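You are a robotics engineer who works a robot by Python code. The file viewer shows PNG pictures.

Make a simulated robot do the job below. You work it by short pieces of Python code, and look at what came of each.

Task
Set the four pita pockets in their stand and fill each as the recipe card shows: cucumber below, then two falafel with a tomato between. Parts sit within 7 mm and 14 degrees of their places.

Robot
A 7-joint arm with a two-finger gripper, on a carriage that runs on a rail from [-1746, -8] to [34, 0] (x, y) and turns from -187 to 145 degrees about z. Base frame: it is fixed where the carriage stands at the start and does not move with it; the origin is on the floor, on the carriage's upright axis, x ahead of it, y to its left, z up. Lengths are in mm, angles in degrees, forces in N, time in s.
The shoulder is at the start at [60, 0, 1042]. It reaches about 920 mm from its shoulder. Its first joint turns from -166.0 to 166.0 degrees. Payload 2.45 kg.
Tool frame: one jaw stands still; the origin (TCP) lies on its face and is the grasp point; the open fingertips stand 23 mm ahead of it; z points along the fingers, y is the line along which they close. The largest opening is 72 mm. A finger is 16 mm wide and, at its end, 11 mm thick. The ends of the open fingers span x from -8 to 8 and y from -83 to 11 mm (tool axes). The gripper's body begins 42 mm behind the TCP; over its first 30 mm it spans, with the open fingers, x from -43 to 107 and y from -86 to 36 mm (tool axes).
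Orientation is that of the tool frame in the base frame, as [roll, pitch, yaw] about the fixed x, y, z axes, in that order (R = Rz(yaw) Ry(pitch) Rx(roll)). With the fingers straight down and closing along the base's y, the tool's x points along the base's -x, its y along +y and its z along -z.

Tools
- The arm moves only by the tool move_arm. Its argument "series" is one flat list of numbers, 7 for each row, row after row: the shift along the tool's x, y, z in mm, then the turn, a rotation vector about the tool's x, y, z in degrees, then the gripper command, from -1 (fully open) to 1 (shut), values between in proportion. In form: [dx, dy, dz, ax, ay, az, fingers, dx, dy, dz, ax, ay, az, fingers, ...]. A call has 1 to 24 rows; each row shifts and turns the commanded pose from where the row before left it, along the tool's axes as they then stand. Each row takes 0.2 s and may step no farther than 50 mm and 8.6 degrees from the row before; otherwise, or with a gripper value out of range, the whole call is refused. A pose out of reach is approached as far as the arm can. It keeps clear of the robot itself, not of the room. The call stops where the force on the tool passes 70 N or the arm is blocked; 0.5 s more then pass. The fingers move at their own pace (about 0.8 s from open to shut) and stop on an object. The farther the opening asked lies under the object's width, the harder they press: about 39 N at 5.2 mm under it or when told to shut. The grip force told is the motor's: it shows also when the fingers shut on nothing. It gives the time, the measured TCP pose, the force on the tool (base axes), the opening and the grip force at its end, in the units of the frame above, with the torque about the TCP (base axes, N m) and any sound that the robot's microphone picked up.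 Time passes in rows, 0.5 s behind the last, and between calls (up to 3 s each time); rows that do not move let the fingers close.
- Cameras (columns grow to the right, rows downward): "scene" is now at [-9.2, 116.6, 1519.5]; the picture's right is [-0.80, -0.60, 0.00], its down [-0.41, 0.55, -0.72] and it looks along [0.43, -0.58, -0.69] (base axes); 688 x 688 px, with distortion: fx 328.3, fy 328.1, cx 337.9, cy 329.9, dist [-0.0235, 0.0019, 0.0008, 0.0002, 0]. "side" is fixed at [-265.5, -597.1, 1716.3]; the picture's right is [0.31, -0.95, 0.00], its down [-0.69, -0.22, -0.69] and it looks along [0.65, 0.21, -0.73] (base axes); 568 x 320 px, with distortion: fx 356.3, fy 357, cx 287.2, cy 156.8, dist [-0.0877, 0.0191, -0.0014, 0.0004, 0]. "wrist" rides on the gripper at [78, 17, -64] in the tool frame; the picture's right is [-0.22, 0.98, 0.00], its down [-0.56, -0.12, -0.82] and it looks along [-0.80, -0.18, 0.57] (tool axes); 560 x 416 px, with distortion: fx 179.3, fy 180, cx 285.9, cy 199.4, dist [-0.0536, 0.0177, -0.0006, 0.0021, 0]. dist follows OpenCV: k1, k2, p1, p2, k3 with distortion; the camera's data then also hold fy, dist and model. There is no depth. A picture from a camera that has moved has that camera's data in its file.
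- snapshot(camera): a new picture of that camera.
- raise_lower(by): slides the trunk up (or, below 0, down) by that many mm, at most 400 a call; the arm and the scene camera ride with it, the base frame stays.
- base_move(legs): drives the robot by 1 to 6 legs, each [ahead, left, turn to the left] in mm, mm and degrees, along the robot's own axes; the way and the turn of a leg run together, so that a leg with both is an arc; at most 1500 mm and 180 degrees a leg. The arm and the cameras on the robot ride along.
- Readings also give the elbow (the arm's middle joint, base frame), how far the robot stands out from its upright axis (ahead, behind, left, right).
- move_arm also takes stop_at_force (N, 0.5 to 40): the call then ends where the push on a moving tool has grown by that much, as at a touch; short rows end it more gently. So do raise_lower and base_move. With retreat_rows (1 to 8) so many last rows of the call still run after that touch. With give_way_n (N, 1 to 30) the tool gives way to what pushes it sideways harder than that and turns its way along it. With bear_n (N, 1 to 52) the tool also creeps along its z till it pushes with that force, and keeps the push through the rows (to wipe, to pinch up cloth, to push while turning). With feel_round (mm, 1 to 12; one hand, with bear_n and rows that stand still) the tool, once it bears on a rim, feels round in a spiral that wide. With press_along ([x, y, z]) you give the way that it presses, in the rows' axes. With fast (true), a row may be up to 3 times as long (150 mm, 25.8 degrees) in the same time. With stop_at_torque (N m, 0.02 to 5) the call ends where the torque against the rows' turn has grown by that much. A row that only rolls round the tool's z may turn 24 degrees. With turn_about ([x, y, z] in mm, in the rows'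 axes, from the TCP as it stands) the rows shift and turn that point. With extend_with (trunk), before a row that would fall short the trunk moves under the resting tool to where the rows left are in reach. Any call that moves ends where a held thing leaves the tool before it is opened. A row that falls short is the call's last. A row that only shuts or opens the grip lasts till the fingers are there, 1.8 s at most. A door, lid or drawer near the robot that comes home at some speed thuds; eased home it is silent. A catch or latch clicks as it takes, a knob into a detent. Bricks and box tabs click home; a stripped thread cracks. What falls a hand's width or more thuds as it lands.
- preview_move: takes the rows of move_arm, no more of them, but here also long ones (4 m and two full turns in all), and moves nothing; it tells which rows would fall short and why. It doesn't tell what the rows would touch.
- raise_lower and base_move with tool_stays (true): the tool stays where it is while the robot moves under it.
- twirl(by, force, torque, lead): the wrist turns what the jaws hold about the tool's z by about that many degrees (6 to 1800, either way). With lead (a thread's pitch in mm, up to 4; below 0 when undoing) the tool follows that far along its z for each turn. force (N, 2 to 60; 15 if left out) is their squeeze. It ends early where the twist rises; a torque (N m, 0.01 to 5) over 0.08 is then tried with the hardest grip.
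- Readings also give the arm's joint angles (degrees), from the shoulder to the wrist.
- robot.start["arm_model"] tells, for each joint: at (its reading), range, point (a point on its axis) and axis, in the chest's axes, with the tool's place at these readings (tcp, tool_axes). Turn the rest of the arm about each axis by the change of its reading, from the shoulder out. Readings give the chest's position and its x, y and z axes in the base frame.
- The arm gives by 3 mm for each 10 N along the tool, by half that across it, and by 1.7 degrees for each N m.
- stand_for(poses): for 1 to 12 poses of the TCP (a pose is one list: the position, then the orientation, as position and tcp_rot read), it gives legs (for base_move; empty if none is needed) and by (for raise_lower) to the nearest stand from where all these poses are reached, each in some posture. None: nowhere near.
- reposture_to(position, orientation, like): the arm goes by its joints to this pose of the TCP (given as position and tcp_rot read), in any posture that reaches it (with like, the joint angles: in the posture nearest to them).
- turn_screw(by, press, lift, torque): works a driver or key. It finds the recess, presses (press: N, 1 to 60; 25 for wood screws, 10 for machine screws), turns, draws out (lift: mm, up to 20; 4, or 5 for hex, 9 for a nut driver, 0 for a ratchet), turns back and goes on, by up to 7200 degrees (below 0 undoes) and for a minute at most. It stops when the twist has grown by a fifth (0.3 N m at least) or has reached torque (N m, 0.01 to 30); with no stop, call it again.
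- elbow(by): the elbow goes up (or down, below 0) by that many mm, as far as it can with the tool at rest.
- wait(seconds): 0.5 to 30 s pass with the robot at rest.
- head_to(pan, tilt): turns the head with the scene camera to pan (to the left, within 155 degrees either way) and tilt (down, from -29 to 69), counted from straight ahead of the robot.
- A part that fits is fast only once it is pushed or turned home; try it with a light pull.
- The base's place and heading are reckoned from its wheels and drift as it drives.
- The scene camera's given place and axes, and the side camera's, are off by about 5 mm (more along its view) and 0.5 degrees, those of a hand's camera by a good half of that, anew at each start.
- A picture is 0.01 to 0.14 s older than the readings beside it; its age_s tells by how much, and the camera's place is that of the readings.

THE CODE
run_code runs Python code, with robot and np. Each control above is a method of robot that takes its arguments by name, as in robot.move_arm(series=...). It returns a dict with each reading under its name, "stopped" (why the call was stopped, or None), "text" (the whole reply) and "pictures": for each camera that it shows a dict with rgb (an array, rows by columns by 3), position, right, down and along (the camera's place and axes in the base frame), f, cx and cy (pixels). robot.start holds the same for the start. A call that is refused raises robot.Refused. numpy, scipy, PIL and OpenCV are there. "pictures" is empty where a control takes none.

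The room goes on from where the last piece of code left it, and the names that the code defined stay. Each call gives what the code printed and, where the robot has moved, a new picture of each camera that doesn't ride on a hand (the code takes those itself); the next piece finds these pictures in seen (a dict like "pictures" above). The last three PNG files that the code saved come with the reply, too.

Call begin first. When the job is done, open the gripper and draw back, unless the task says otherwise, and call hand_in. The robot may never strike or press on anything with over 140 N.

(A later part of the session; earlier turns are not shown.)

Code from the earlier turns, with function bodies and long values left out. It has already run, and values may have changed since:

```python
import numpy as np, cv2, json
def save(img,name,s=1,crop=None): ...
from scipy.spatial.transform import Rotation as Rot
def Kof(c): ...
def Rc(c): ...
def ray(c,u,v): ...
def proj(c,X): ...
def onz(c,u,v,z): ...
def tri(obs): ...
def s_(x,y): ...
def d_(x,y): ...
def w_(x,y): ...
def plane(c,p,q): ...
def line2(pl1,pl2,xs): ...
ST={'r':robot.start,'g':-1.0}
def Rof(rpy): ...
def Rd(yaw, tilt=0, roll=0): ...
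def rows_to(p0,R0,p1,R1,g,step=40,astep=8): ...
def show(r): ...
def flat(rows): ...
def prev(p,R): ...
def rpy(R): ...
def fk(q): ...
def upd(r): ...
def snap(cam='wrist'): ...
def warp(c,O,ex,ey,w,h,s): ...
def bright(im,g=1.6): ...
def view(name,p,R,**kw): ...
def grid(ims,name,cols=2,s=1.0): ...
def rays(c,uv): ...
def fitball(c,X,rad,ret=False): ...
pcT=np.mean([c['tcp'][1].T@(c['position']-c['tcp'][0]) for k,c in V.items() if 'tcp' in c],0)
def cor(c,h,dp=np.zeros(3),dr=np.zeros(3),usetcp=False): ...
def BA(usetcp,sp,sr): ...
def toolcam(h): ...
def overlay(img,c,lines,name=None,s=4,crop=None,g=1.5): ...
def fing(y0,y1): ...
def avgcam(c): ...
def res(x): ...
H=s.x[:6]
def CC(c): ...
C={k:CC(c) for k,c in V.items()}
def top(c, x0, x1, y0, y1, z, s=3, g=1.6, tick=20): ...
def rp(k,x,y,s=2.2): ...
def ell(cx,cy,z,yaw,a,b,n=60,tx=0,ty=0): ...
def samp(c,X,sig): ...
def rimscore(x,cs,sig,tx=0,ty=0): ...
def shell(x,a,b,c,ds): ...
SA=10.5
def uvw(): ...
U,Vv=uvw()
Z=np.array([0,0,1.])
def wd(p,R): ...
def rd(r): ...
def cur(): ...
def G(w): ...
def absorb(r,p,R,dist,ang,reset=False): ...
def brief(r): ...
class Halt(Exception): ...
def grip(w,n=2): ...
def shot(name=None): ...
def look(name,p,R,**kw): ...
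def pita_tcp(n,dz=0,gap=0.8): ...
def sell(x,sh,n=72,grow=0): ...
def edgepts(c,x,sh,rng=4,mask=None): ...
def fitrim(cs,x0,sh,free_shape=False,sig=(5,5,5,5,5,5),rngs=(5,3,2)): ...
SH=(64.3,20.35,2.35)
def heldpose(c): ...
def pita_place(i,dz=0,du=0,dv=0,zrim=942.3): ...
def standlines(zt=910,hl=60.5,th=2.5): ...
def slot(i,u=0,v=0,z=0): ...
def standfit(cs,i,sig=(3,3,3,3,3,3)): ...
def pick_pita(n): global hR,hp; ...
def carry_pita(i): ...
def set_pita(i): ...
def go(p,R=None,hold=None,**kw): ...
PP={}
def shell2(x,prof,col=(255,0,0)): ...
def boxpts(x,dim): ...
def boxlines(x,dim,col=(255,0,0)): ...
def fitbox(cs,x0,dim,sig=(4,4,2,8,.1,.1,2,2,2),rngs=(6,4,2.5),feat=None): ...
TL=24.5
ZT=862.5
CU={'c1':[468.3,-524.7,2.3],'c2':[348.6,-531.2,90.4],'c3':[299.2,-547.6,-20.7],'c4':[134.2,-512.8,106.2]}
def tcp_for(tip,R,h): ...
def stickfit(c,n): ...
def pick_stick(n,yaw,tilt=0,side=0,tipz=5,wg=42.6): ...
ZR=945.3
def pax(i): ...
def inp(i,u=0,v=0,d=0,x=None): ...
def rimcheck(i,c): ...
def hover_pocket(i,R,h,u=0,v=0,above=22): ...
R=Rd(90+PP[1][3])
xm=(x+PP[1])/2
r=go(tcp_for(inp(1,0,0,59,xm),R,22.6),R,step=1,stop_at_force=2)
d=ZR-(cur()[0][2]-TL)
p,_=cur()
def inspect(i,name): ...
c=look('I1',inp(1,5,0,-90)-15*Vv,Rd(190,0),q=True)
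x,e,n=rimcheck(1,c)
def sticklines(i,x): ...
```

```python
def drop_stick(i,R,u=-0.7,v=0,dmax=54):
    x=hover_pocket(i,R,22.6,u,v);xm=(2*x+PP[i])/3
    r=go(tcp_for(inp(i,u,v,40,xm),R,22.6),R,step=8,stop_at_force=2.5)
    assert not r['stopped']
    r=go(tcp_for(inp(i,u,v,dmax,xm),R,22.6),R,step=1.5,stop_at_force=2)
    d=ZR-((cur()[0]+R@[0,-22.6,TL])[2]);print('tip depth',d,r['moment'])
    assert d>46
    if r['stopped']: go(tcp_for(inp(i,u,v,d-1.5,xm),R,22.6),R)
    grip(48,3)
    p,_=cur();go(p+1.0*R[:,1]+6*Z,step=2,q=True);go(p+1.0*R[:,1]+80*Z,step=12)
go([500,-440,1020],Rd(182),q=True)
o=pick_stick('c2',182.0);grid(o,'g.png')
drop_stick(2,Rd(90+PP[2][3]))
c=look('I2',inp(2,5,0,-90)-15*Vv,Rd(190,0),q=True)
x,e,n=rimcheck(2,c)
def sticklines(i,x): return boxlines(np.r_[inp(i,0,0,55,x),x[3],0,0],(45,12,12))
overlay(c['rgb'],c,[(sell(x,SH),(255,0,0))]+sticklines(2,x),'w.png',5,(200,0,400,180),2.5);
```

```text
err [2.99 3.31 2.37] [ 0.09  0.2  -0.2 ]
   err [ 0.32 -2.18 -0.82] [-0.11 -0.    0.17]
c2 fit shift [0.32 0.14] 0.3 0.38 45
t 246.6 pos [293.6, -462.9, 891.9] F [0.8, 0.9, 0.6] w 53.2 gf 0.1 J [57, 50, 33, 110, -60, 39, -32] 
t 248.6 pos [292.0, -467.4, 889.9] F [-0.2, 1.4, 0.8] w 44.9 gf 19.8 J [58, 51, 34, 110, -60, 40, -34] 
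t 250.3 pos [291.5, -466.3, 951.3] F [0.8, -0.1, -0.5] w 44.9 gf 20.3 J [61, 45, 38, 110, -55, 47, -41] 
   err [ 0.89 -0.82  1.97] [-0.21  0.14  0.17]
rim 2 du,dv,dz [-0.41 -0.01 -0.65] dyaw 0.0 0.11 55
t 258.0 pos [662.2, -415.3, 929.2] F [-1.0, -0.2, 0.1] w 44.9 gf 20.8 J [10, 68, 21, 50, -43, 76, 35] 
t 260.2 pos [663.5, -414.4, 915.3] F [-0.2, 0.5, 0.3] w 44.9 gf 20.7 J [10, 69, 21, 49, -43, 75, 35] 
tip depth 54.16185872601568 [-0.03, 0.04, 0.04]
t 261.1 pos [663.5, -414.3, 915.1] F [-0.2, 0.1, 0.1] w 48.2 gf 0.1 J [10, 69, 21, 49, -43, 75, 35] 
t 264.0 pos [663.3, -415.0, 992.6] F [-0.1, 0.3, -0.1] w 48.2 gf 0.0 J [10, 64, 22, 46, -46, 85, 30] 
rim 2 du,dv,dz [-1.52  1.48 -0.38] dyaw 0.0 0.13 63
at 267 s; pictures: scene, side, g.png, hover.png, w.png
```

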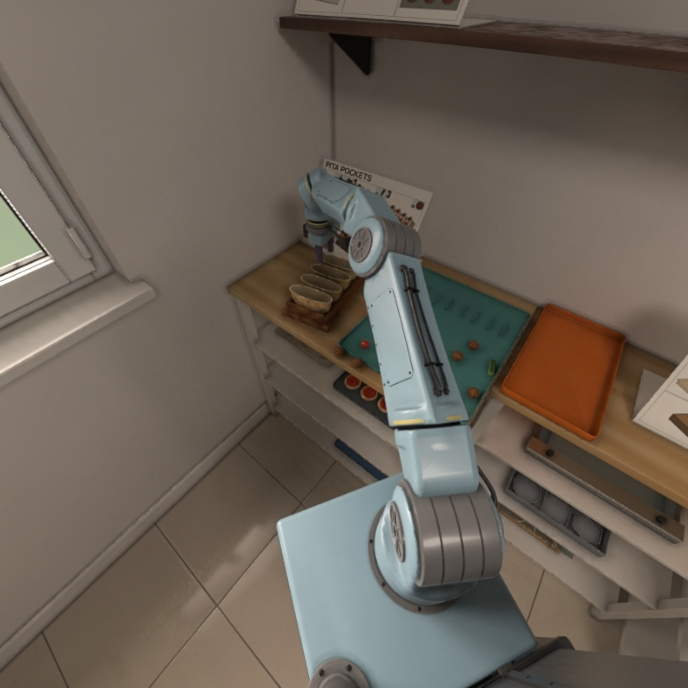

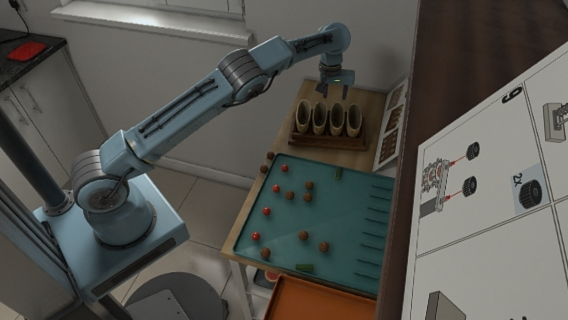

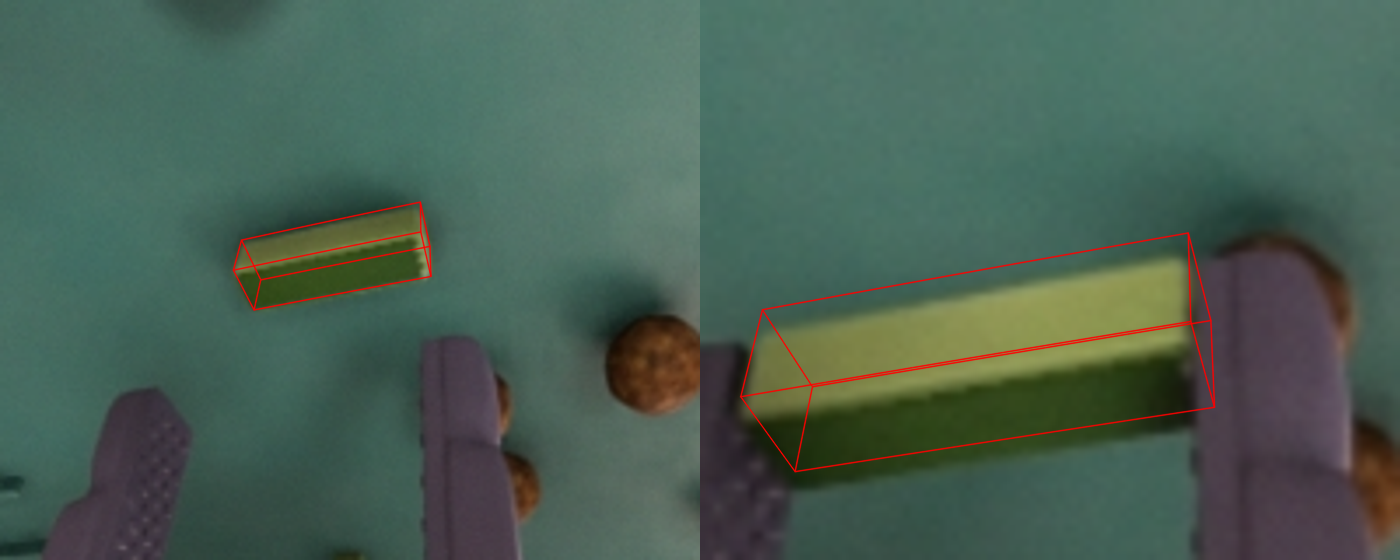

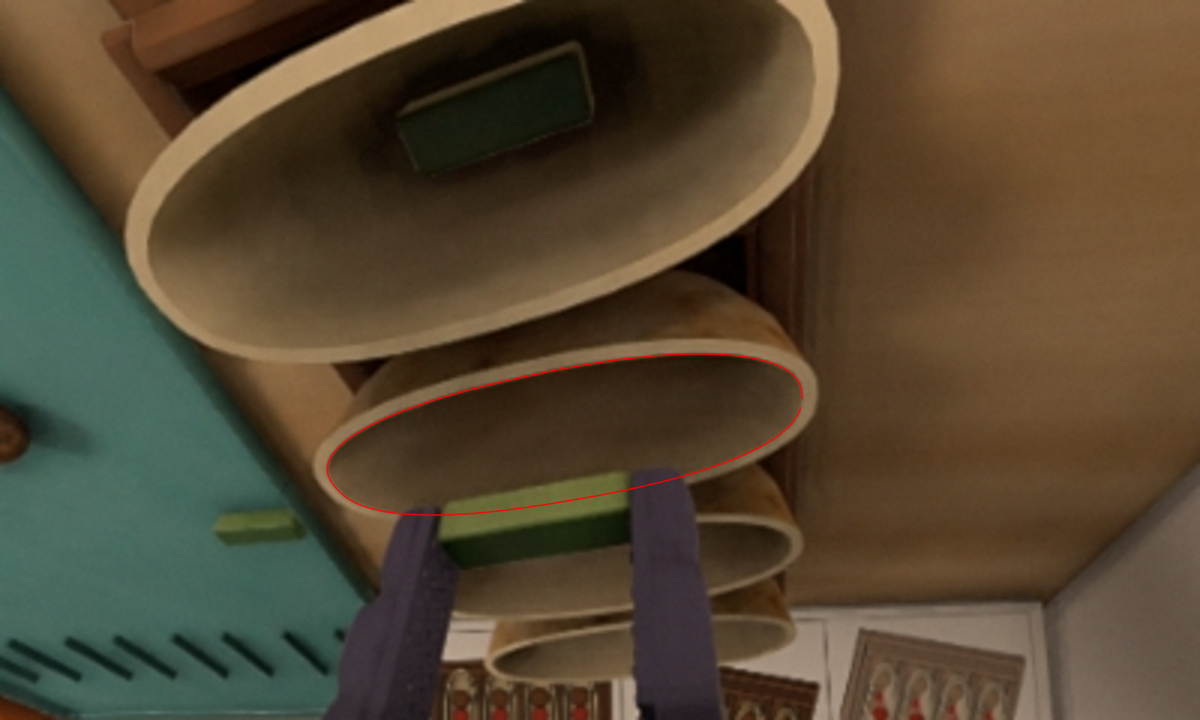

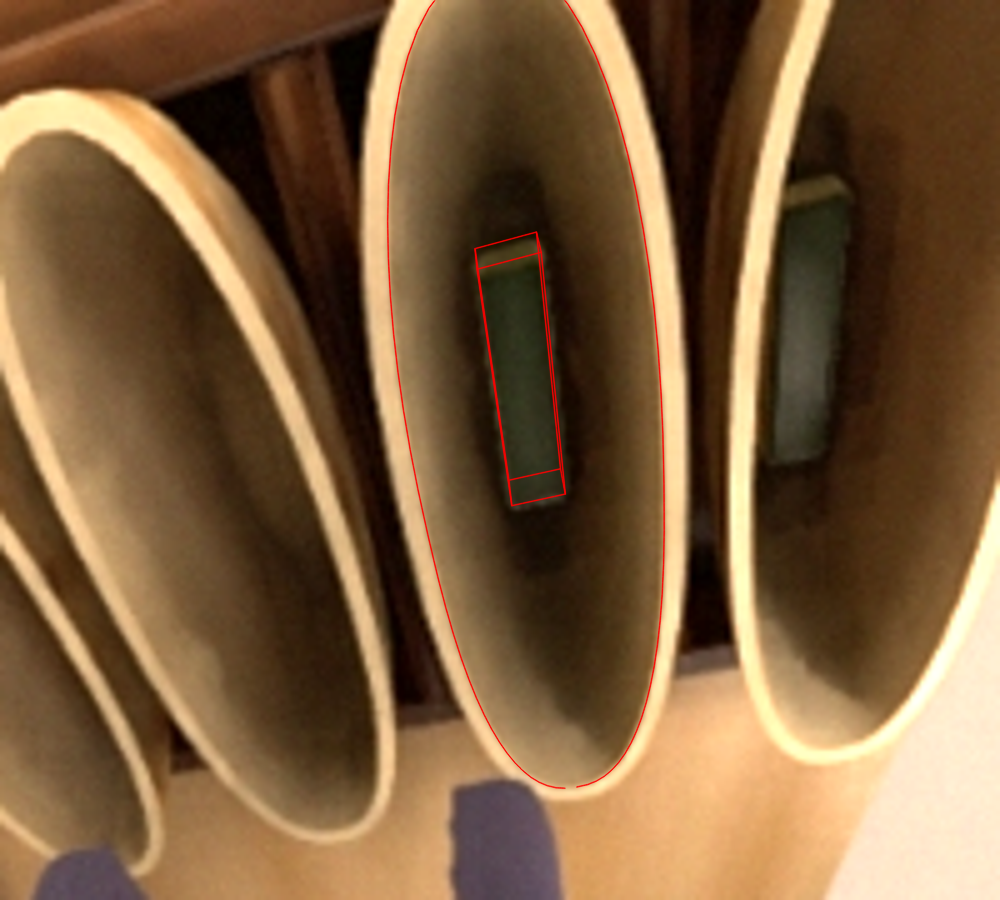

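```python
go([500,-480,1020],Rd(182),w=24,q=True)
x=CU['c1'];R=Rd(182.3);X=np.array([x[0]-1,x[1],ZT+4])
go(tcp_for(X+100*Z,R,10),R,q=True)
c=look('c1a',tcp_for(X+45*Z,R,10),R,q=True)
z,e,m=fitbox([c],[x[0],x[1],868.5,x[2],0,0],(45,12,12),sig=(3,3,.1,4,.01,.01,.2,.2,.2),rngs=(5,3,2.5));print(z,e,m)
o=overlay(c['rgb'],c,boxlines(z[:6],z[6:]),'hover.png',3.5,(170,60,370,220))
assert m>15 and np.linalg.norm(z[:2]-x[:2])<3.5
X[1]=z[1]
go(tcp_for(X+15*Z,R,10),R,q=True)
r=go(tcp_for(X,R,10),R,step=4,stop_at_force=2.5);assert not r['stopped']
go(tcp_for(X,R,6.5),R,q=True)
r=grip(9.8,4);assert r['grasp_force']>3
p,_=cur();go(p+[-4,0,20],step=6,q=True)
go([405,-555,p[2]+20],q=True);go([405,-555,p[2]+5],q=True)
r=go([405,-555,p[2]-3],step=1,stop_at_force=2)
grip(22,3);p,_=cur();go(p+3*R[:,1],q=True);go(p+3*R[:,1]+60*Z,q=True)
c=shot('c1b')
z,e,m=fitbox([c],[406,-561,868.5,2.3,0,0],(45,12,12),sig=(3,3,.1,4,.01,.01,.2,.2,.2),rngs=(5,3,2.5));print(z,e,m)
overlay(c['rgb'],c,boxlines(z[:6],z[6:]),'w.png',3.5,(170,30,370,220));CU['c1']=[z[0],z[1],z[3]]
```

```text
[ 467.85 -525.    868.49    3.47    0.      0.     44.8    13.02   11.96] 0.4934952034507032 45
t 272.2 pos [467.7, -514.9, 892.4] F [0.0, 0.4, 0.3] w 24.3 gf 0.2 J [38, 62, 31, 77, -52, 59, -45] 
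t 274.2 pos [468.8, -517.7, 892.1] F [-1.0, -0.3, 0.0] w 12.0 gf 18.8 J [38, 62, 31, 76, -52, 59, -46] 
t 279.0 pos [404.7, -555.2, 892.5] F [0.1, -0.3, -0.8] w 12.0 gf 18.0 J [45, 62, 31, 78, -53, 58, -51] STOP stopped in row 7: the force on the tool changed by as much as was asked; the commanded pose now lies on the row's line, as far along as the tool got
   err [-0.3  -0.2   4.28] [0.03 0.04 0.07]
t 279.9 pos [404.7, -555.2, 892.5] F [0.1, -0.1, -0.4] w 22.0 gf 0.1 J [45, 62, 31, 78, -53, 58, -51] 
   err [ 3.82 -2.4   0.3 ] [0. 0. 0.]
[ 406.69 -562.55  868.49    2.93   -0.      0.     44.92   11.16   11.96] 0.7047962469387555 42
at 281 s; pictures: scene, side, hover.png, w.png
```

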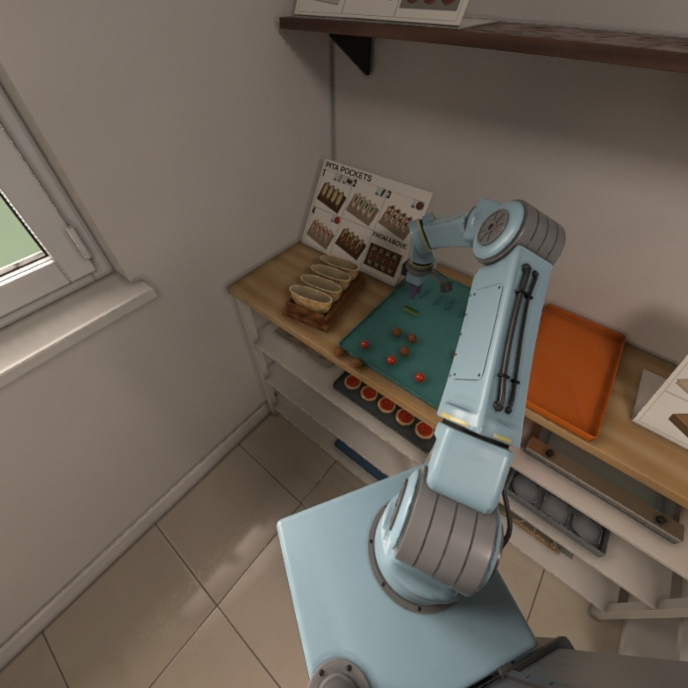

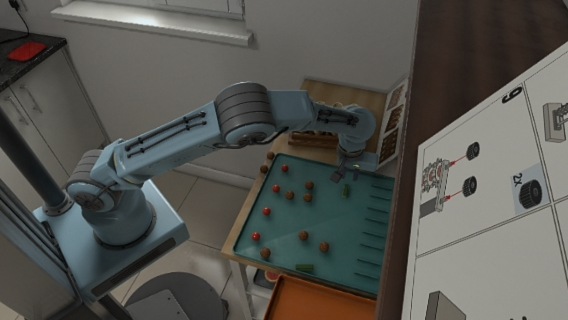

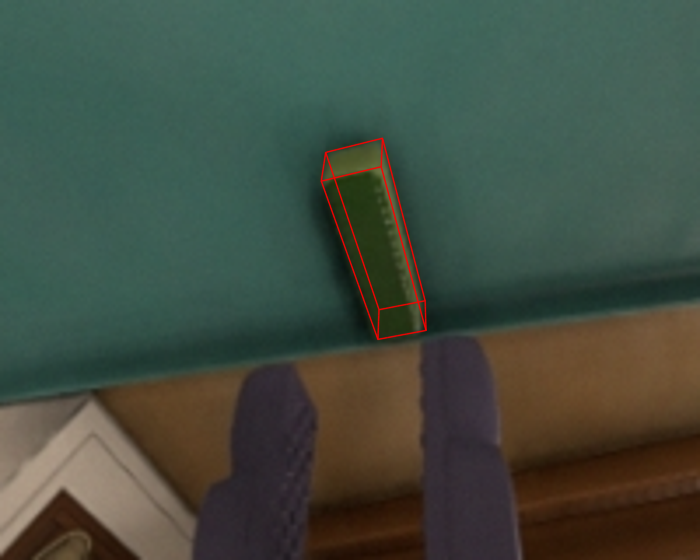

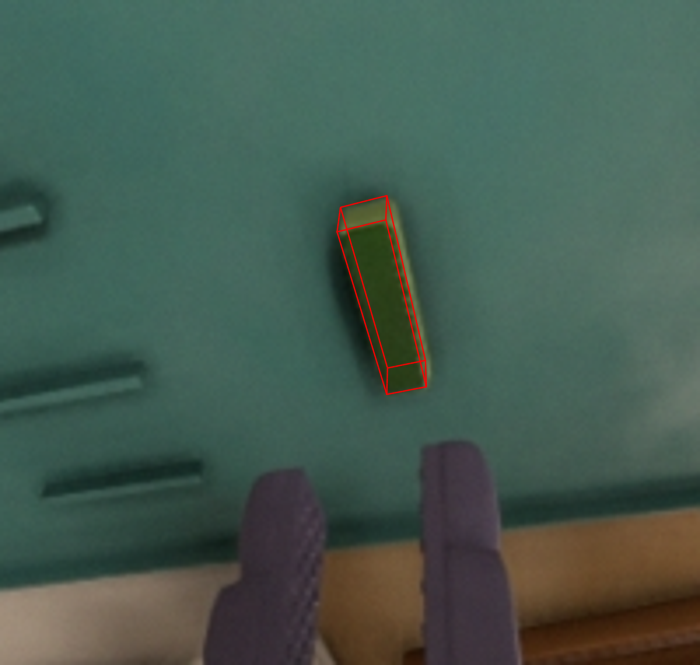

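```python
def absorb(r,p,R,dist,ang,reset=False):
    ST['r']=r;pm=np.array(r['position']);Rm=Rof(r['tcp_rot'])
    Pp=ST['P']+(0.003*dist)**2+(0.01*ang)**2+0.05;Pr=ST['Pr']+(0.003*ang)**2+(0.0005*dist)**2+0.001
    if reset or np.linalg.norm(pm-p)>6.5: Pp=1e3;Pr=1e3
    K=Pp/(Pp+0.8);Kr=Pr/(Pr+0.015)
    ST['p']=p+K*(pm-p);ST['P']=Pp*(1-K)
    ST['R']=Rot.from_rotvec(Kr*Rot.from_matrix(Rm@R.T).as_rotvec()).as_matrix()@R;ST['Pr']=Pr*(1-Kr)
CU['c1']=[406.0,-561.6,2.5]
go([400,-540,1000],Rd(272.5),w=53)
def prevs(poses):
    p0,R0=cur();rows=[]
    for p,R in poses: rows+=rows_to(p0,R0,p,R,ST['g'],60,12);p0,R0=np.array(p,float),R
    print(len(rows),robot.preview_move(series=flat(rows))['text'])
for i,R in ((3,Rd(270+PP[3][3])),(4,Rd(270+PP[4][3],6,7)),(4,Rd(270+PP[4][3],6,9))):
    prevs([(tcp_for(inp(i,-20,15,-40),R,22.6),R),(tcp_for(inp(i,0,0,-22),R,22.6),R),(tcp_for(inp(i,0,0,54),R,22.6),R)])
```

```text
t 284.7 pos [397.5, -538.7, 999.9] F [0.0, -0.3, -0.6] w 52.6 gf 0.0 J [53, 55, 47, 82, -64, 73, -140] 
7 every row is in reach
7 every row is in reach
7 every row is in reach
at 285 s; pictures: scene, side
```

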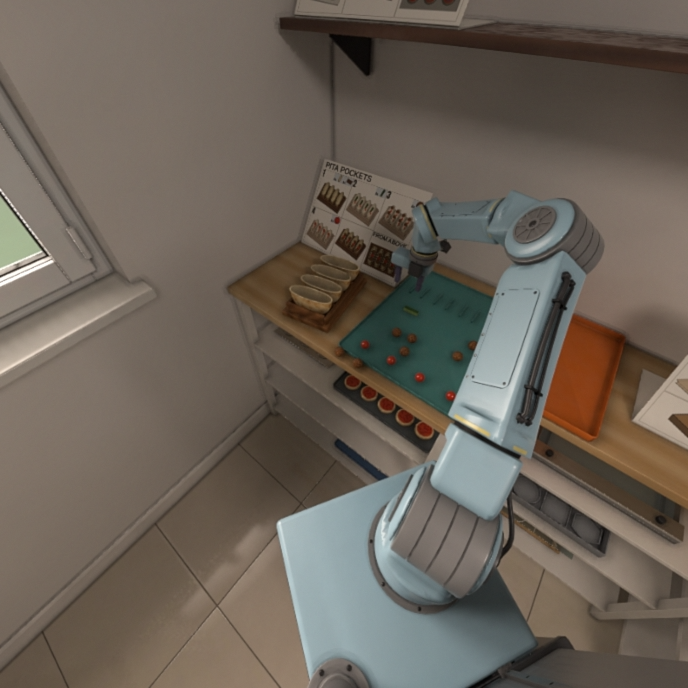

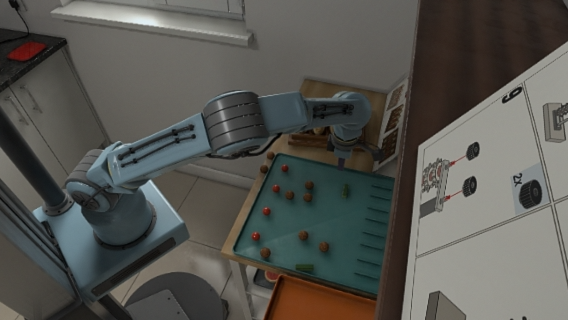

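```python
o=pick_stick('c1',272.5);grid(o,'g.png')
drop_stick(3,Rd(270+PP[3][3]),u=0)
c=look('I3',inp(3,5,0,-90)-15*Vv,Rd(190,-8),q=True)
x,e,n=rimcheck(3,c)
overlay(c['rgb'],c,[(sell(x,SH),(255,0,0))]+sticklines(3,x),'w.png',5,(200,0,400,180),2.5);
```

```text
c1 fit shift [ 0.31 -0.17] 0.5 0.55 43
t 288.4 pos [379.3, -562.9, 891.8] F [0.1, -0.8, 0.3] w 52.6 gf 0.0 J [53, 65, 43, 80, -67, 64, -137] 
t 290.3 pos [381.6, -561.3, 892.7] F [-0.4, 0.3, -0.2] w 45.5 gf 17.7 J [53, 65, 43, 80, -67, 63, -137] 
t 292.1 pos [382.0, -560.0, 952.9] F [-0.4, 0.4, -0.3] w 45.5 gf 17.8 J [54, 59, 45, 80, -64, 68, -141] 
rim 3 du,dv,dz [-0.18 -0.23 -0.7 ] dyaw -0.0 0.11 56
t 298.8 pos [628.6, -479.2, 928.6] F [0.3, 0.3, 0.9] w 45.5 gf 17.6 J [21, 74, 41, 42, -66, 86, -149] 
t 301.2 pos [630.9, -480.1, 914.1] F [1.3, -0.1, 0.0] w 45.5 gf 17.6 J [21, 75, 40, 42, -66, 85, -148] 
tip depth 54.47192467211187 [-0.01, -0.01, -0.01]
t 302.0 pos [631.0, -479.8, 914.4] F [0.4, 0.4, -0.2] w 48.3 gf 0.0 J [21, 75, 40, 42, -66, 85, -149] 
t 305.2 pos [627.4, -479.6, 994.1] F [-0.3, 0.7, 0.0] w 48.3 gf 0.1 J [21, 70, 42, 41, -68, 94, -153] 
rim 3 du,dv,dz [ 3.23  0.23 -0.16] dyaw 0.2 0.13 59
at 308 s; pictures: scene, side, g.png, hover.png, w.png
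```

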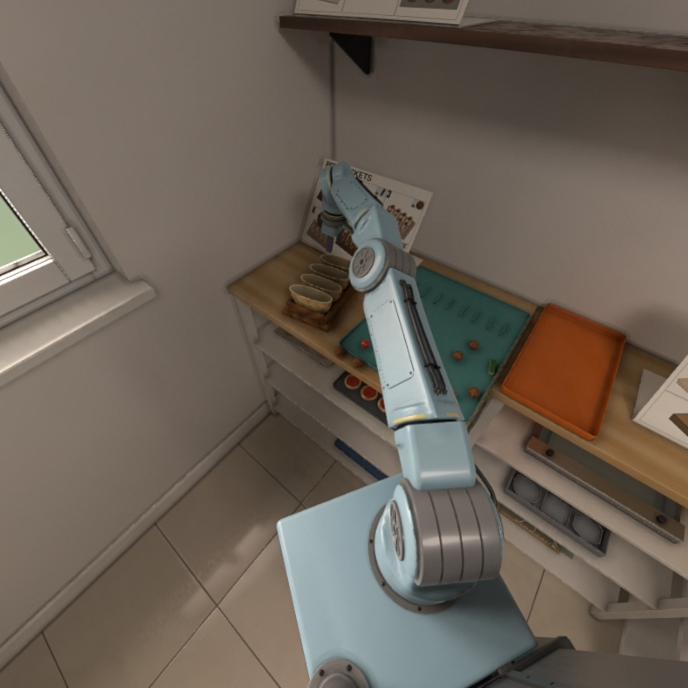

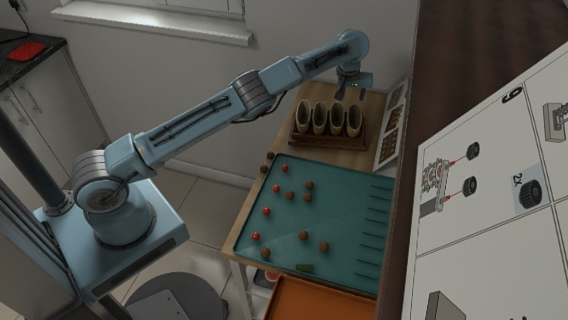

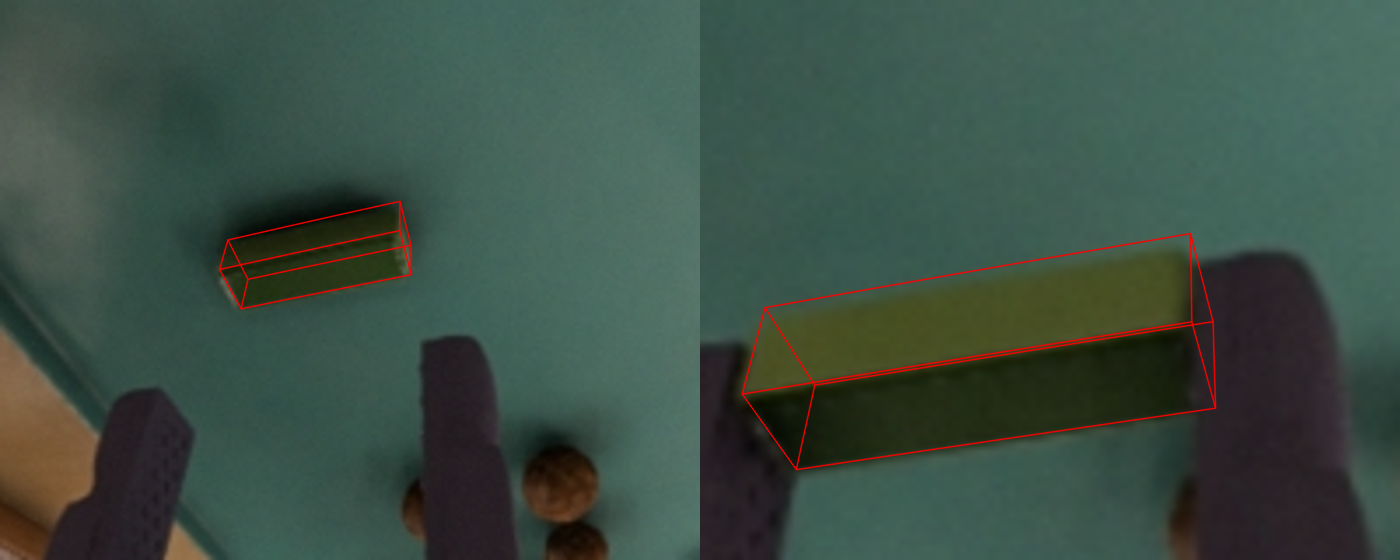

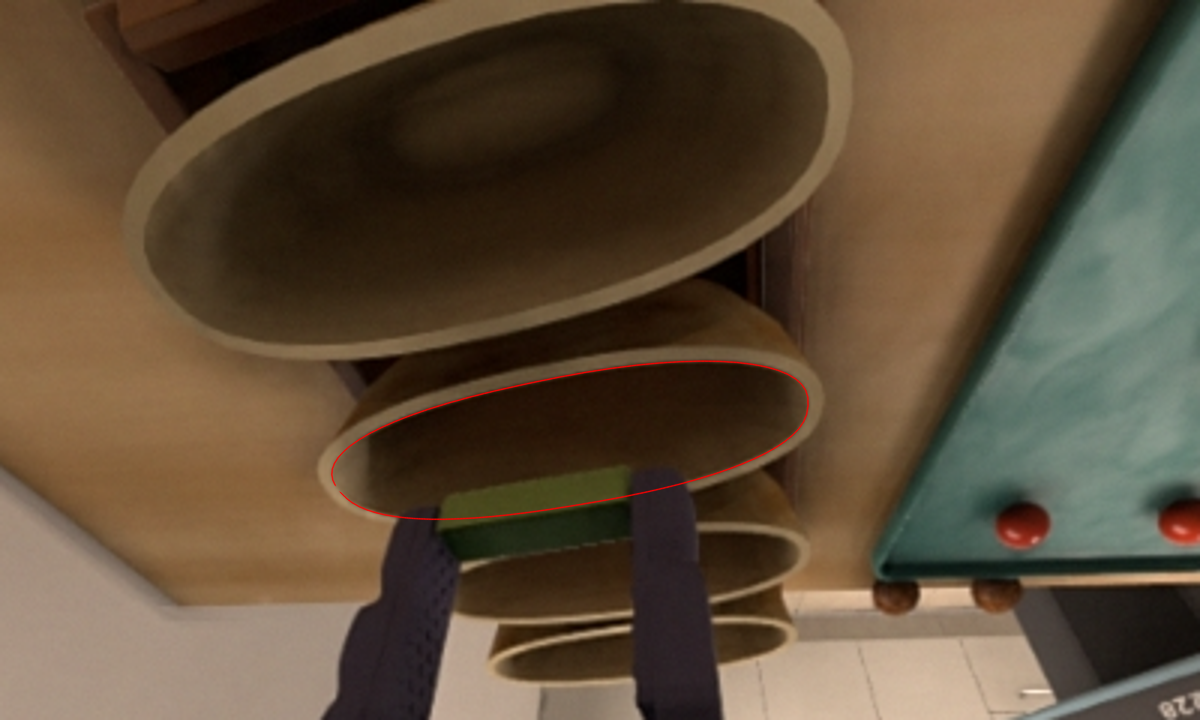

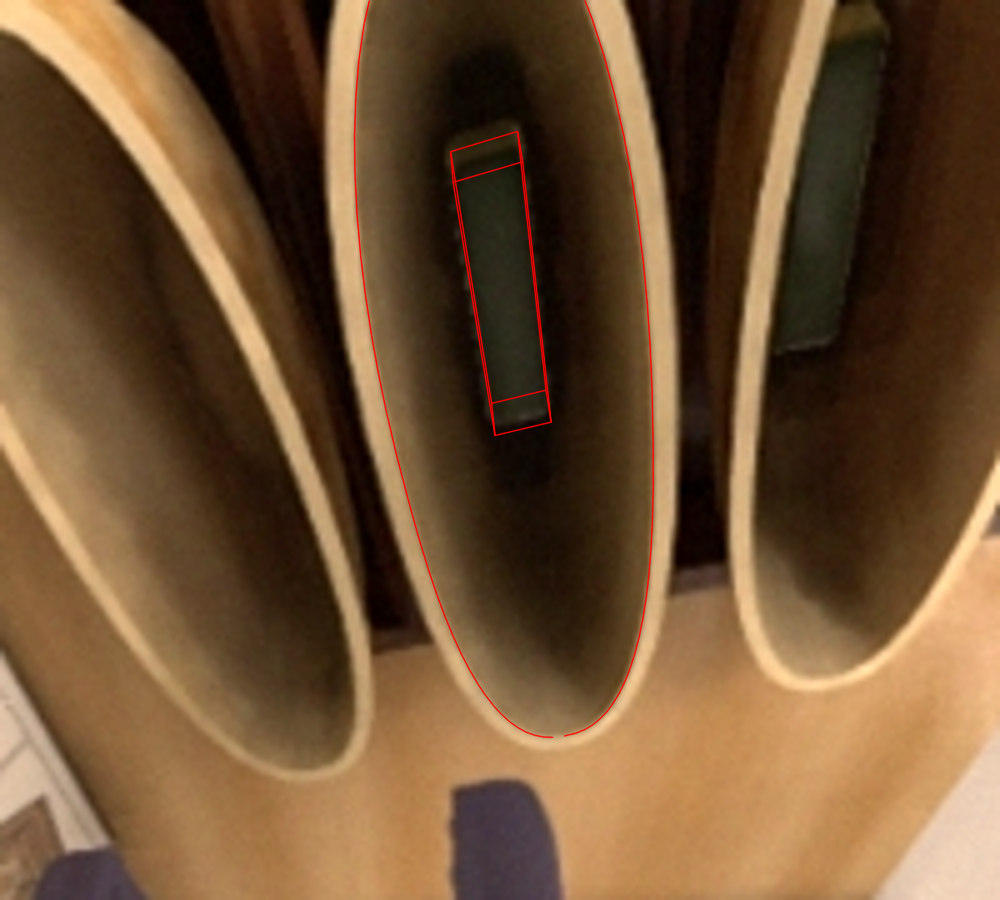

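```python
for i in (2,3,4): rimcheck(i,C['I3'])
go([420,-500,1020],Rd(196.2),q=True)
o=pick_stick('c4',196.2,side=-7,tipz=5);grid(o,'g.png')
```

```text
rim 2 du,dv,dz [-1.97  1.02 -0.03] dyaw -0.0 0.12 49
rim 3 du,dv,dz [ 3.23  0.23 -0.16] dyaw 0.2 0.13 59
rim 4 du,dv,dz [-0.18 -0.89 -0.44] dyaw -0.0 0.11 69
   err [-2.49  1.08 -1.98] [ 0.04 -0.13 -0.26]
   err [ 1.21 -2.33  2.35] [-0.03 -0.15  0.13]
c4 fit shift [-0.5  -1.43] 1.8 0.4 45
t 316.0 pos [134.8, -486.3, 891.6] F [0.8, 0.0, -0.7] w 53.4 gf 0.1 J [79, 50, 35, 115, -64, 38, -60] 
t 318.0 pos [134.9, -489.3, 892.4] F [-0.1, 0.5, -0.1] w 45.2 gf 17.7 J [79, 50, 35, 115, -64, 38, -61] 
t 319.8 pos [134.6, -489.6, 950.1] F [-0.8, 0.8, -1.3] w 45.2 gf 18.1 J [82, 44, 41, 114, -58, 45, -69]
at 320 s; pictures: scene, side, hover.png, g.png
```

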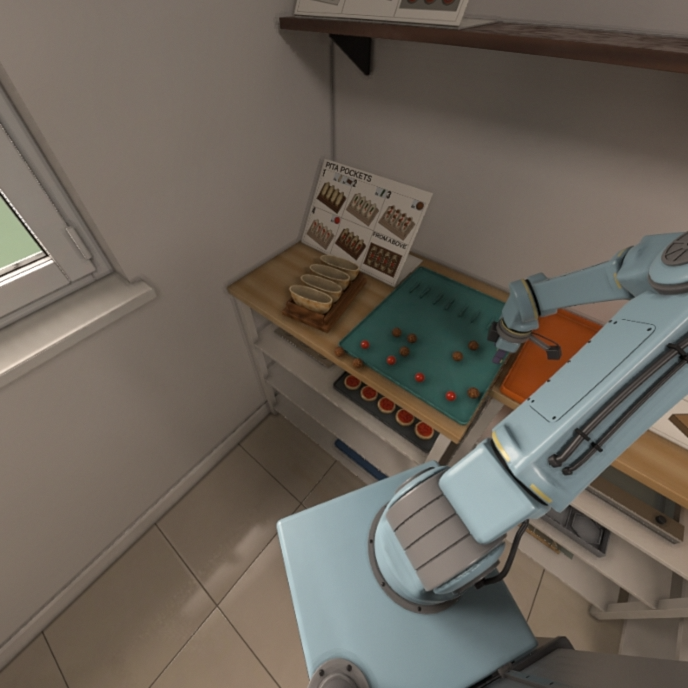

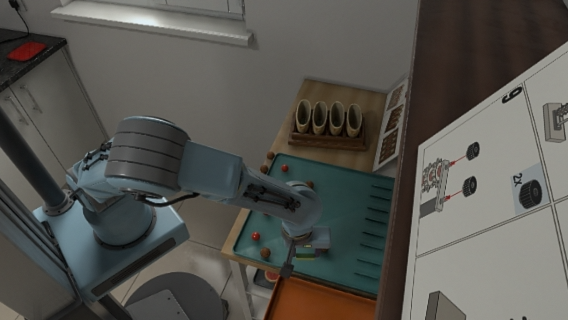

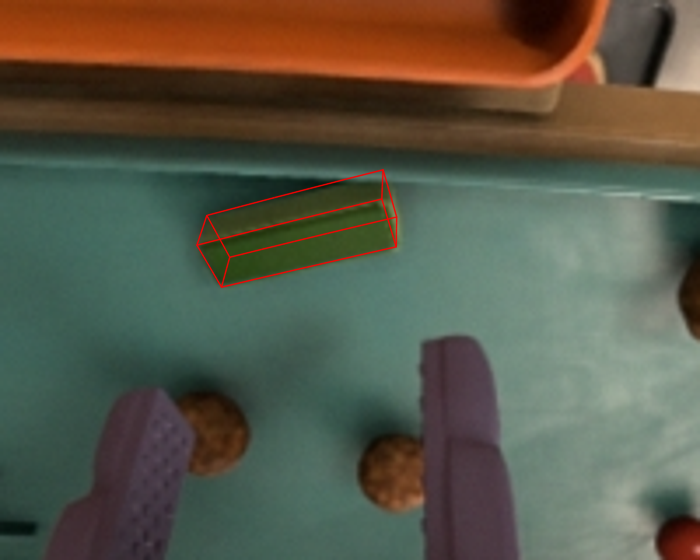

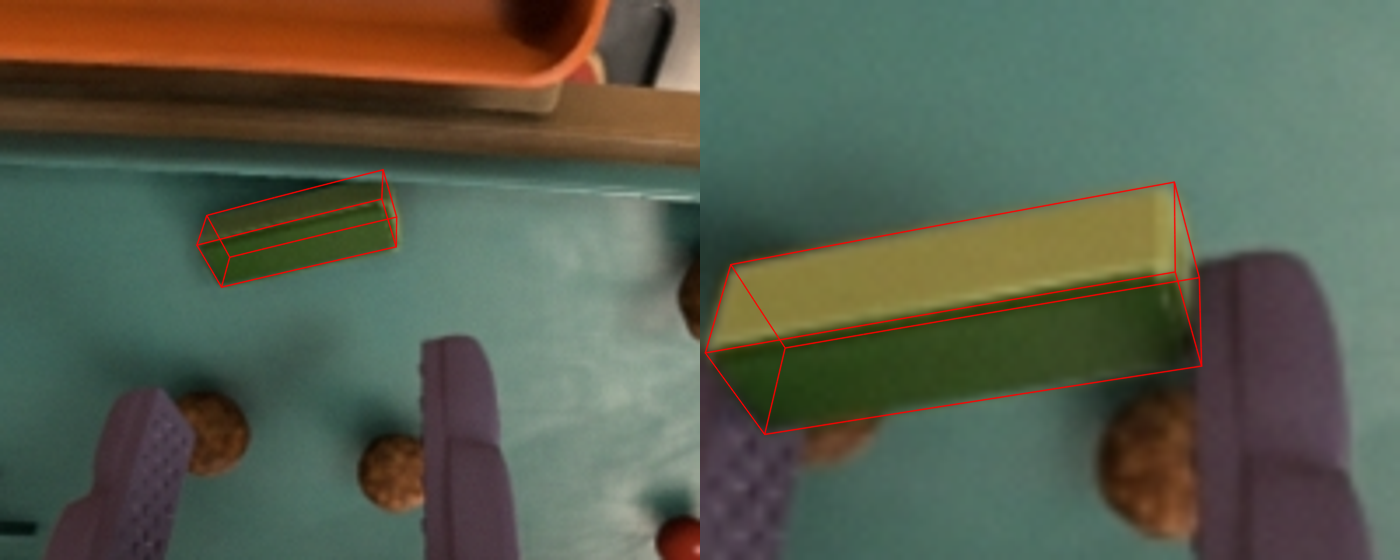

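```python
p,R0=cur();R=Rd(260)
go([320,-550,950],R,q=True);go([320,-550,898],q=True)
r=go([320,-550,887],step=1,stop_at_force=2)
p,R=cur();Xs=p+R@[7,-22.6,TL]
grip(53,3);go(p+3*R[:,1],q=True);go(p+3*R[:,1]+55*Z,q=True)
CU['c4']=[Xs[0],Xs[1],170.0]
o=pick_stick('c4',260,tilt=6,tipz=5.5);grid(o,'g.png')
```

```text
t 325.3 pos [320.1, -550.7, 892.6] F [0.5, -0.1, -0.1] w 45.2 gf 17.3 J [62, 62, 46, 90, -71, 60, -122] STOP stopped in row 7: the force on the tool changed by as much as was asked; the commanded pose now lies on the row's line, as far along as the tool got
   err [ 0.1 -0.7  5.6] [-0.05  0.02 -0.02]
t 326.1 pos [320.1, -550.6, 892.6] F [0.2, 0.7, 0.6] w 53.4 gf 0.0 J [62, 62, 46, 90, -71, 60, -122] 
c4 fit shift [ 1.19 -0.3 ] 1.3 0.75 41
t 331.0 pos [317.2, -553.4, 893.0] F [0.1, -0.4, -0.3] w 53.4 gf 0.1 J [60, 60, 43, 93, -75, 55, -114] 
t 333.1 pos [320.3, -554.5, 893.0] F [0.0, 0.4, -1.3] w 45.2 gf 18.0 J [60, 60, 43, 93, -75, 54, -114] 
t 334.8 pos [319.4, -556.9, 952.1] F [0.0, -1.0, 0.2] w 45.2 gf 17.9 J [62, 55, 46, 92, -72, 60, -120]
at 335 s; pictures: scene, side, hover.png, g.png
```

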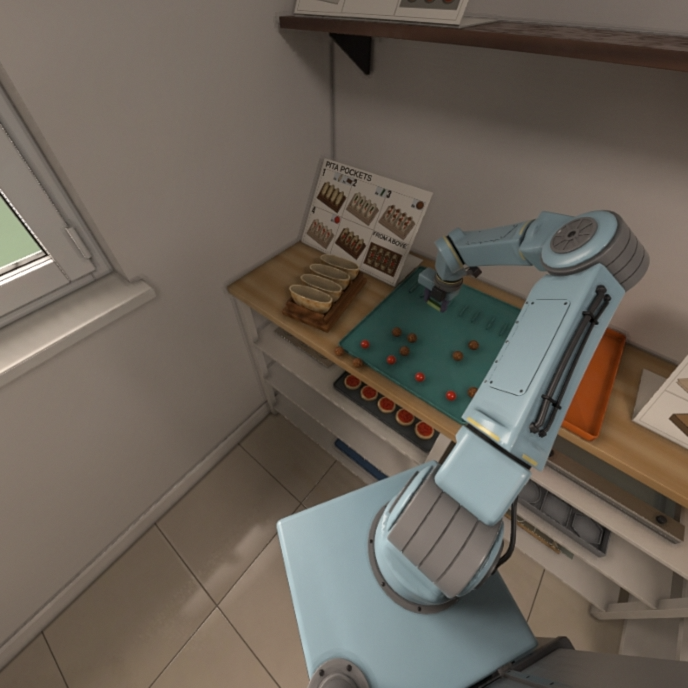

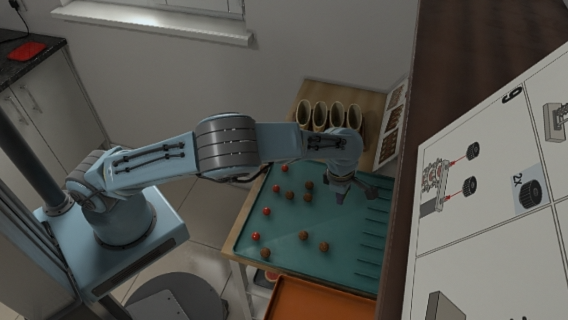

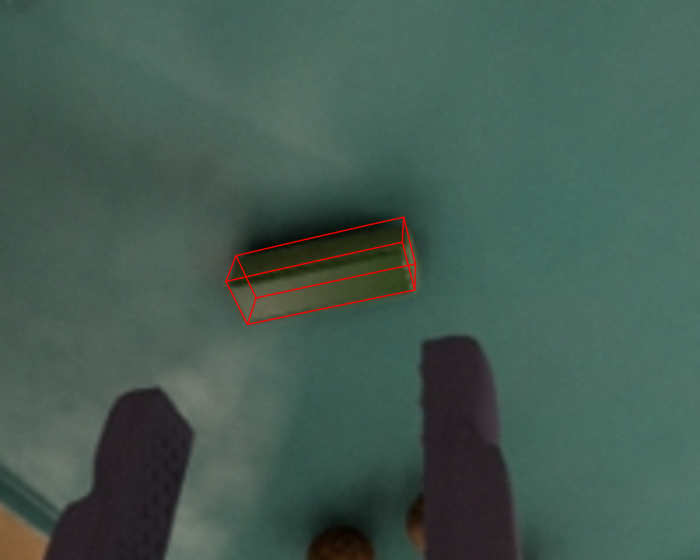

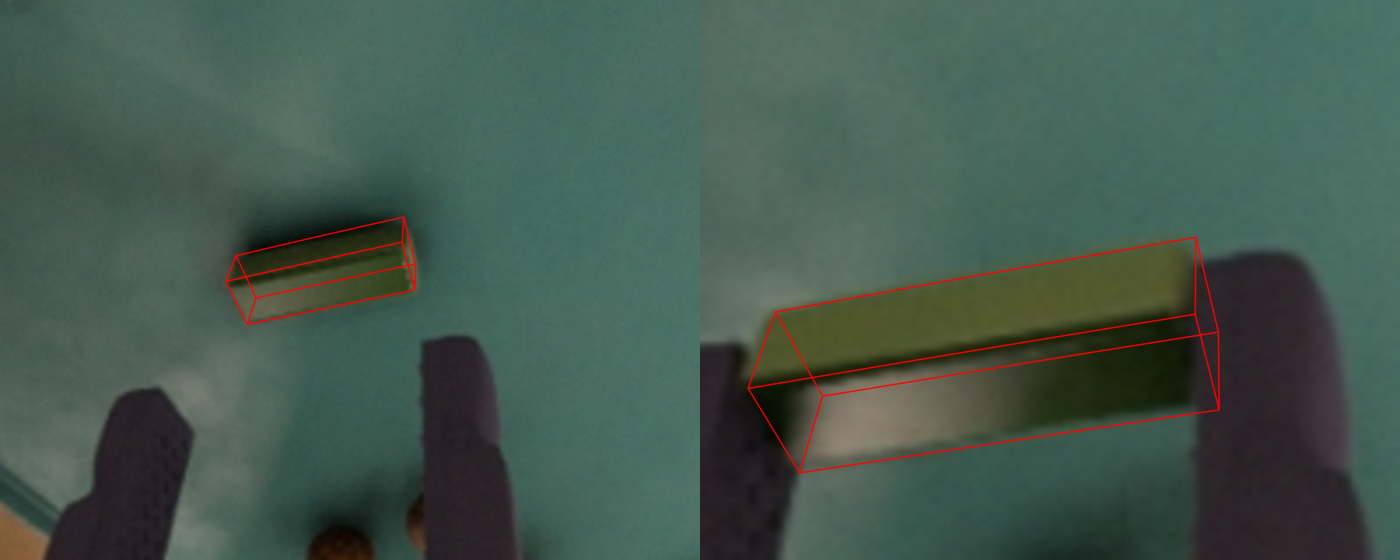

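```python
drop_stick(4,Rd(270+PP[4][3],6,7.5),u=0,v=0,dmax=50)
c=look('I4',inp(4,-5,0,-85)-15*Vv,Rd(10+SA,30),q=True) if False else None
go(inp(3,0,0,-85),Rd(190,-10),q=True)
c=look('I4',inp(4,10,0,-85)-12*Vv,Rd(190,-24),q=True)
x,e,n=rimcheck(4,c);rimcheck(3,c)
overlay(c['rgb'],c,[(sell(x,SH),(255,0,0))]+sticklines(4,x),'w.png',5,(200,0,400,180),2.5);
```

```text
rim 4 du,dv,dz [-0.35 -1.34 -0.39] dyaw 0.2 0.14 53
t 342.0 pos [638.1, -532.4, 927.8] F [0.9, -0.8, -0.4] w 45.2 gf 17.9 J [23, 78, 46, 35, -69, 79, -151] 
t 343.7 pos [634.9, -533.6, 916.5] F [-0.1, 0.4, -0.2] w 45.2 gf 17.4 J [23, 79, 46, 35, -68, 78, -151] 
tip depth 50.006712867878946 [0.01, -0.03, -0.01]
t 344.5 pos [634.9, -533.6, 916.9] F [1.2, -0.3, 0.6] w 48.0 gf 0.1 J [23, 78, 46, 35, -68, 78, -151] 
t 347.5 pos [634.3, -534.1, 994.9] F [0.0, 0.0, 0.1] w 48.0 gf 0.1 J [23, 73, 47, 32, -70, 87, -156] 
   err [-6.07 17.   -0.3 ] [-0.58  3.25  0.2 ]
rim 4 du,dv,dz [ 3.39 -0.35 -0.36] dyaw -0.3 0.11 53
rim 3 du,dv,dz [ 3.14  0.01 -0.07] dyaw 0.1 0.09 47
at 352 s; pictures: scene, side, hover.png, w.png
```

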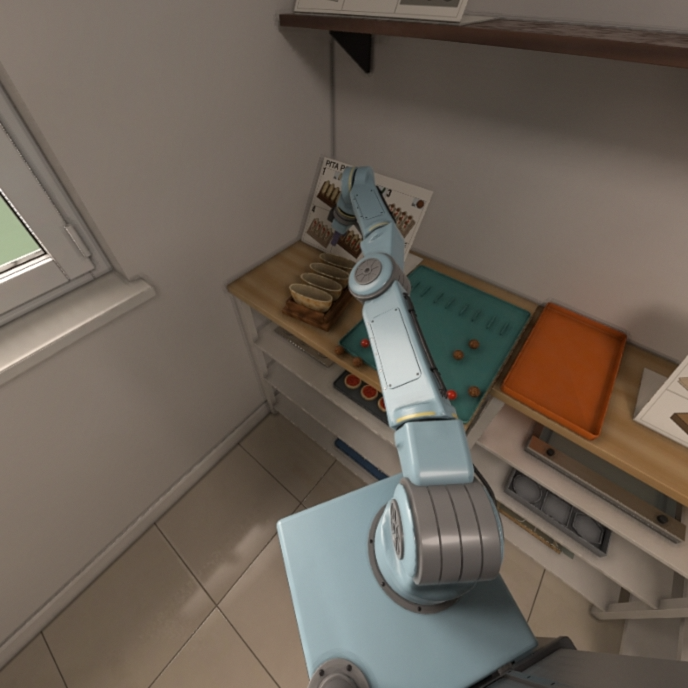

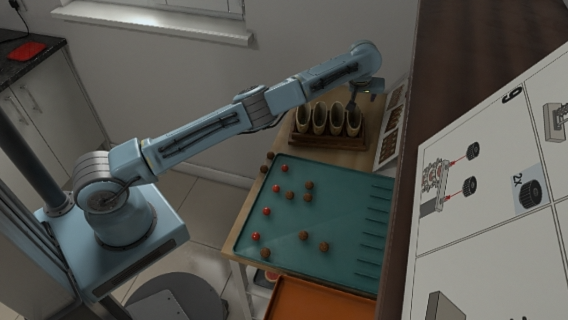

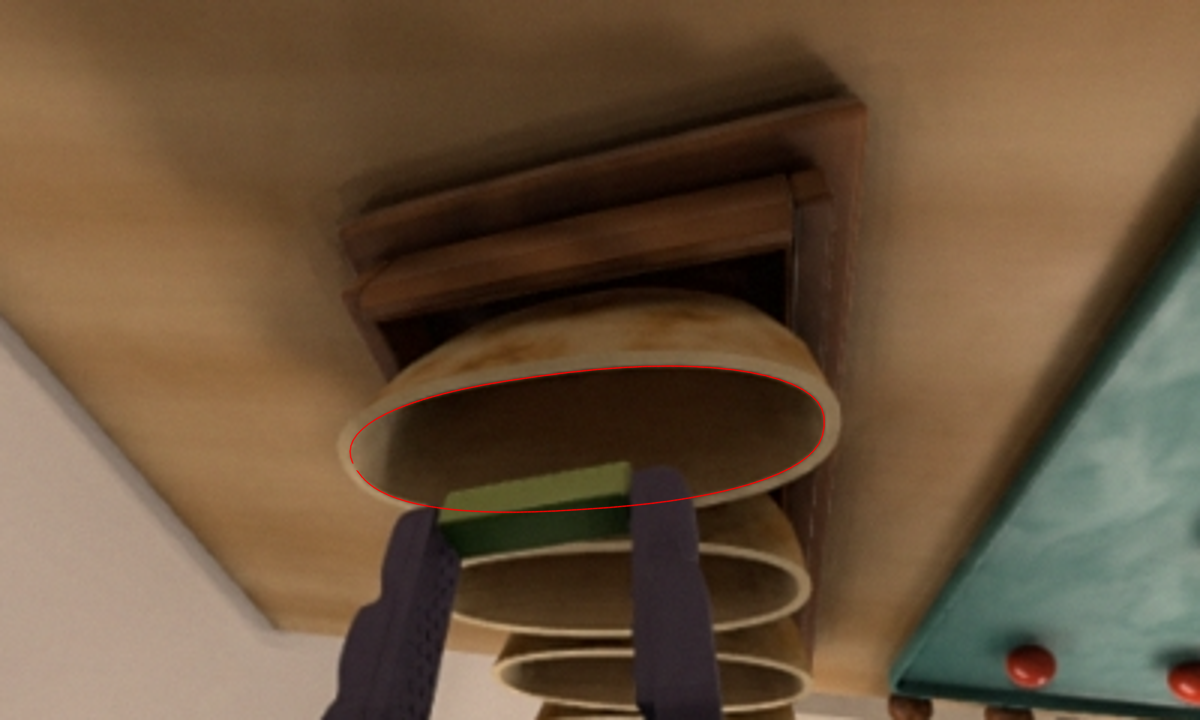

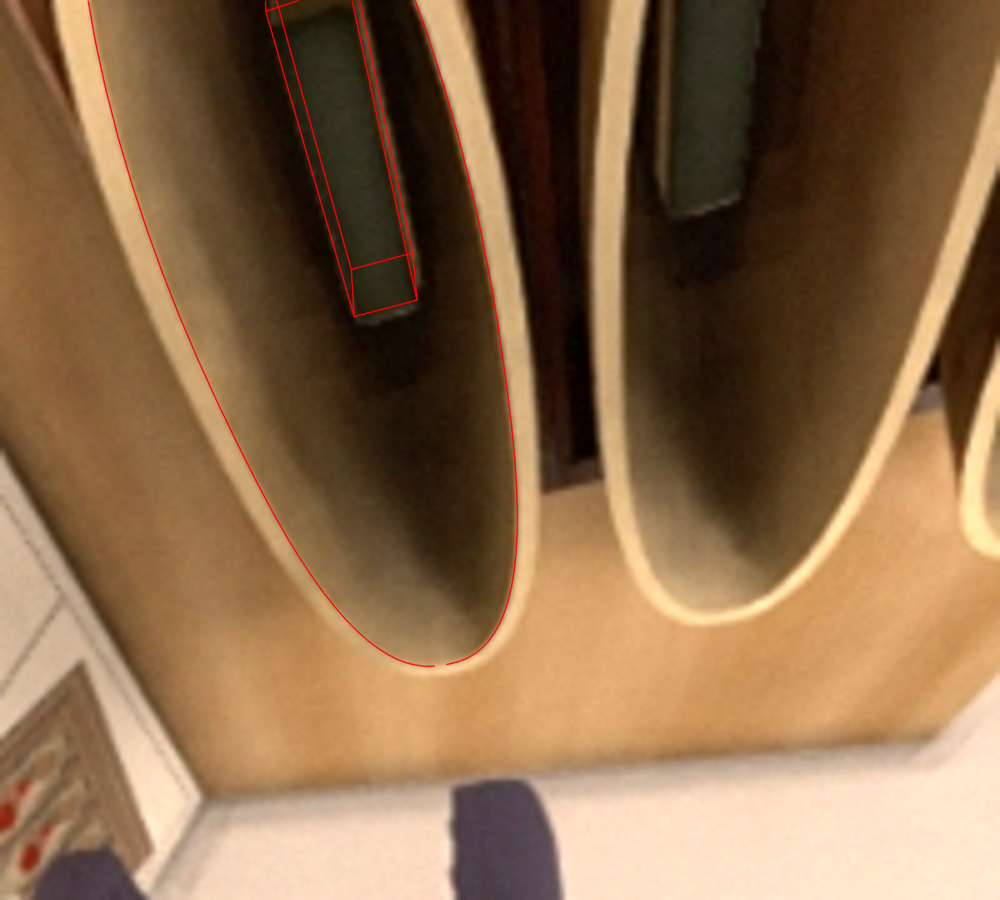

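```python
go(slot(2,-30,0,1040),Rd(150,-10));go(slot(2,-30,0,1040),Rd(100,0));go(slot(2,0,0,1030),Rd(10+SA,22),w=72)
def viewp(i,name):
    # camera right above the pocket's plane, from the far end
    R=Rd(SA,24,0) if i<3 else (Rd(SA,28) if i==3 else Rd(SA,36))
    cam=slot(i,25,0,1110);p=cam-R@(pcT+H[:3]);print('wd',wd(p,R));return look(name,p,R,q=True)
for i in (1,2,3,4):
    R=Rd(SA,24);print(i,[round(wd(slot(i,25,0,1110)-Rd(SA,t)@(pcT+H[:3]),Rd(SA,t))) for t in (20,28,36,44)])
```

```text
t 354.2 pos [610.1, -427.1, 1038.3] F [0.2, -0.6, 0.4] w 48.0 gf 0.0 J [31, 57, 52, 70, -68, 73, 1] 
t 356.4 pos [615.2, -426.8, 1040.0] F [0.1, -0.4, 0.3] w 48.0 gf 0.1 J [23, 58, 42, 58, -62, 88, 36] 
t 359.4 pos [643.9, -420.2, 1028.6] F [-0.2, 0.3, 0.4] w 72.3 gf 0.0 J [29, 58, 45, 65, -41, 62, 118] 
1 [574, 564, 557, 552]
2 [615, 607, 600, 595]
3 [659, 651, 645, 641]
4 [705, 698, 692, 688]
at 359 s; pictures: scene, side
```

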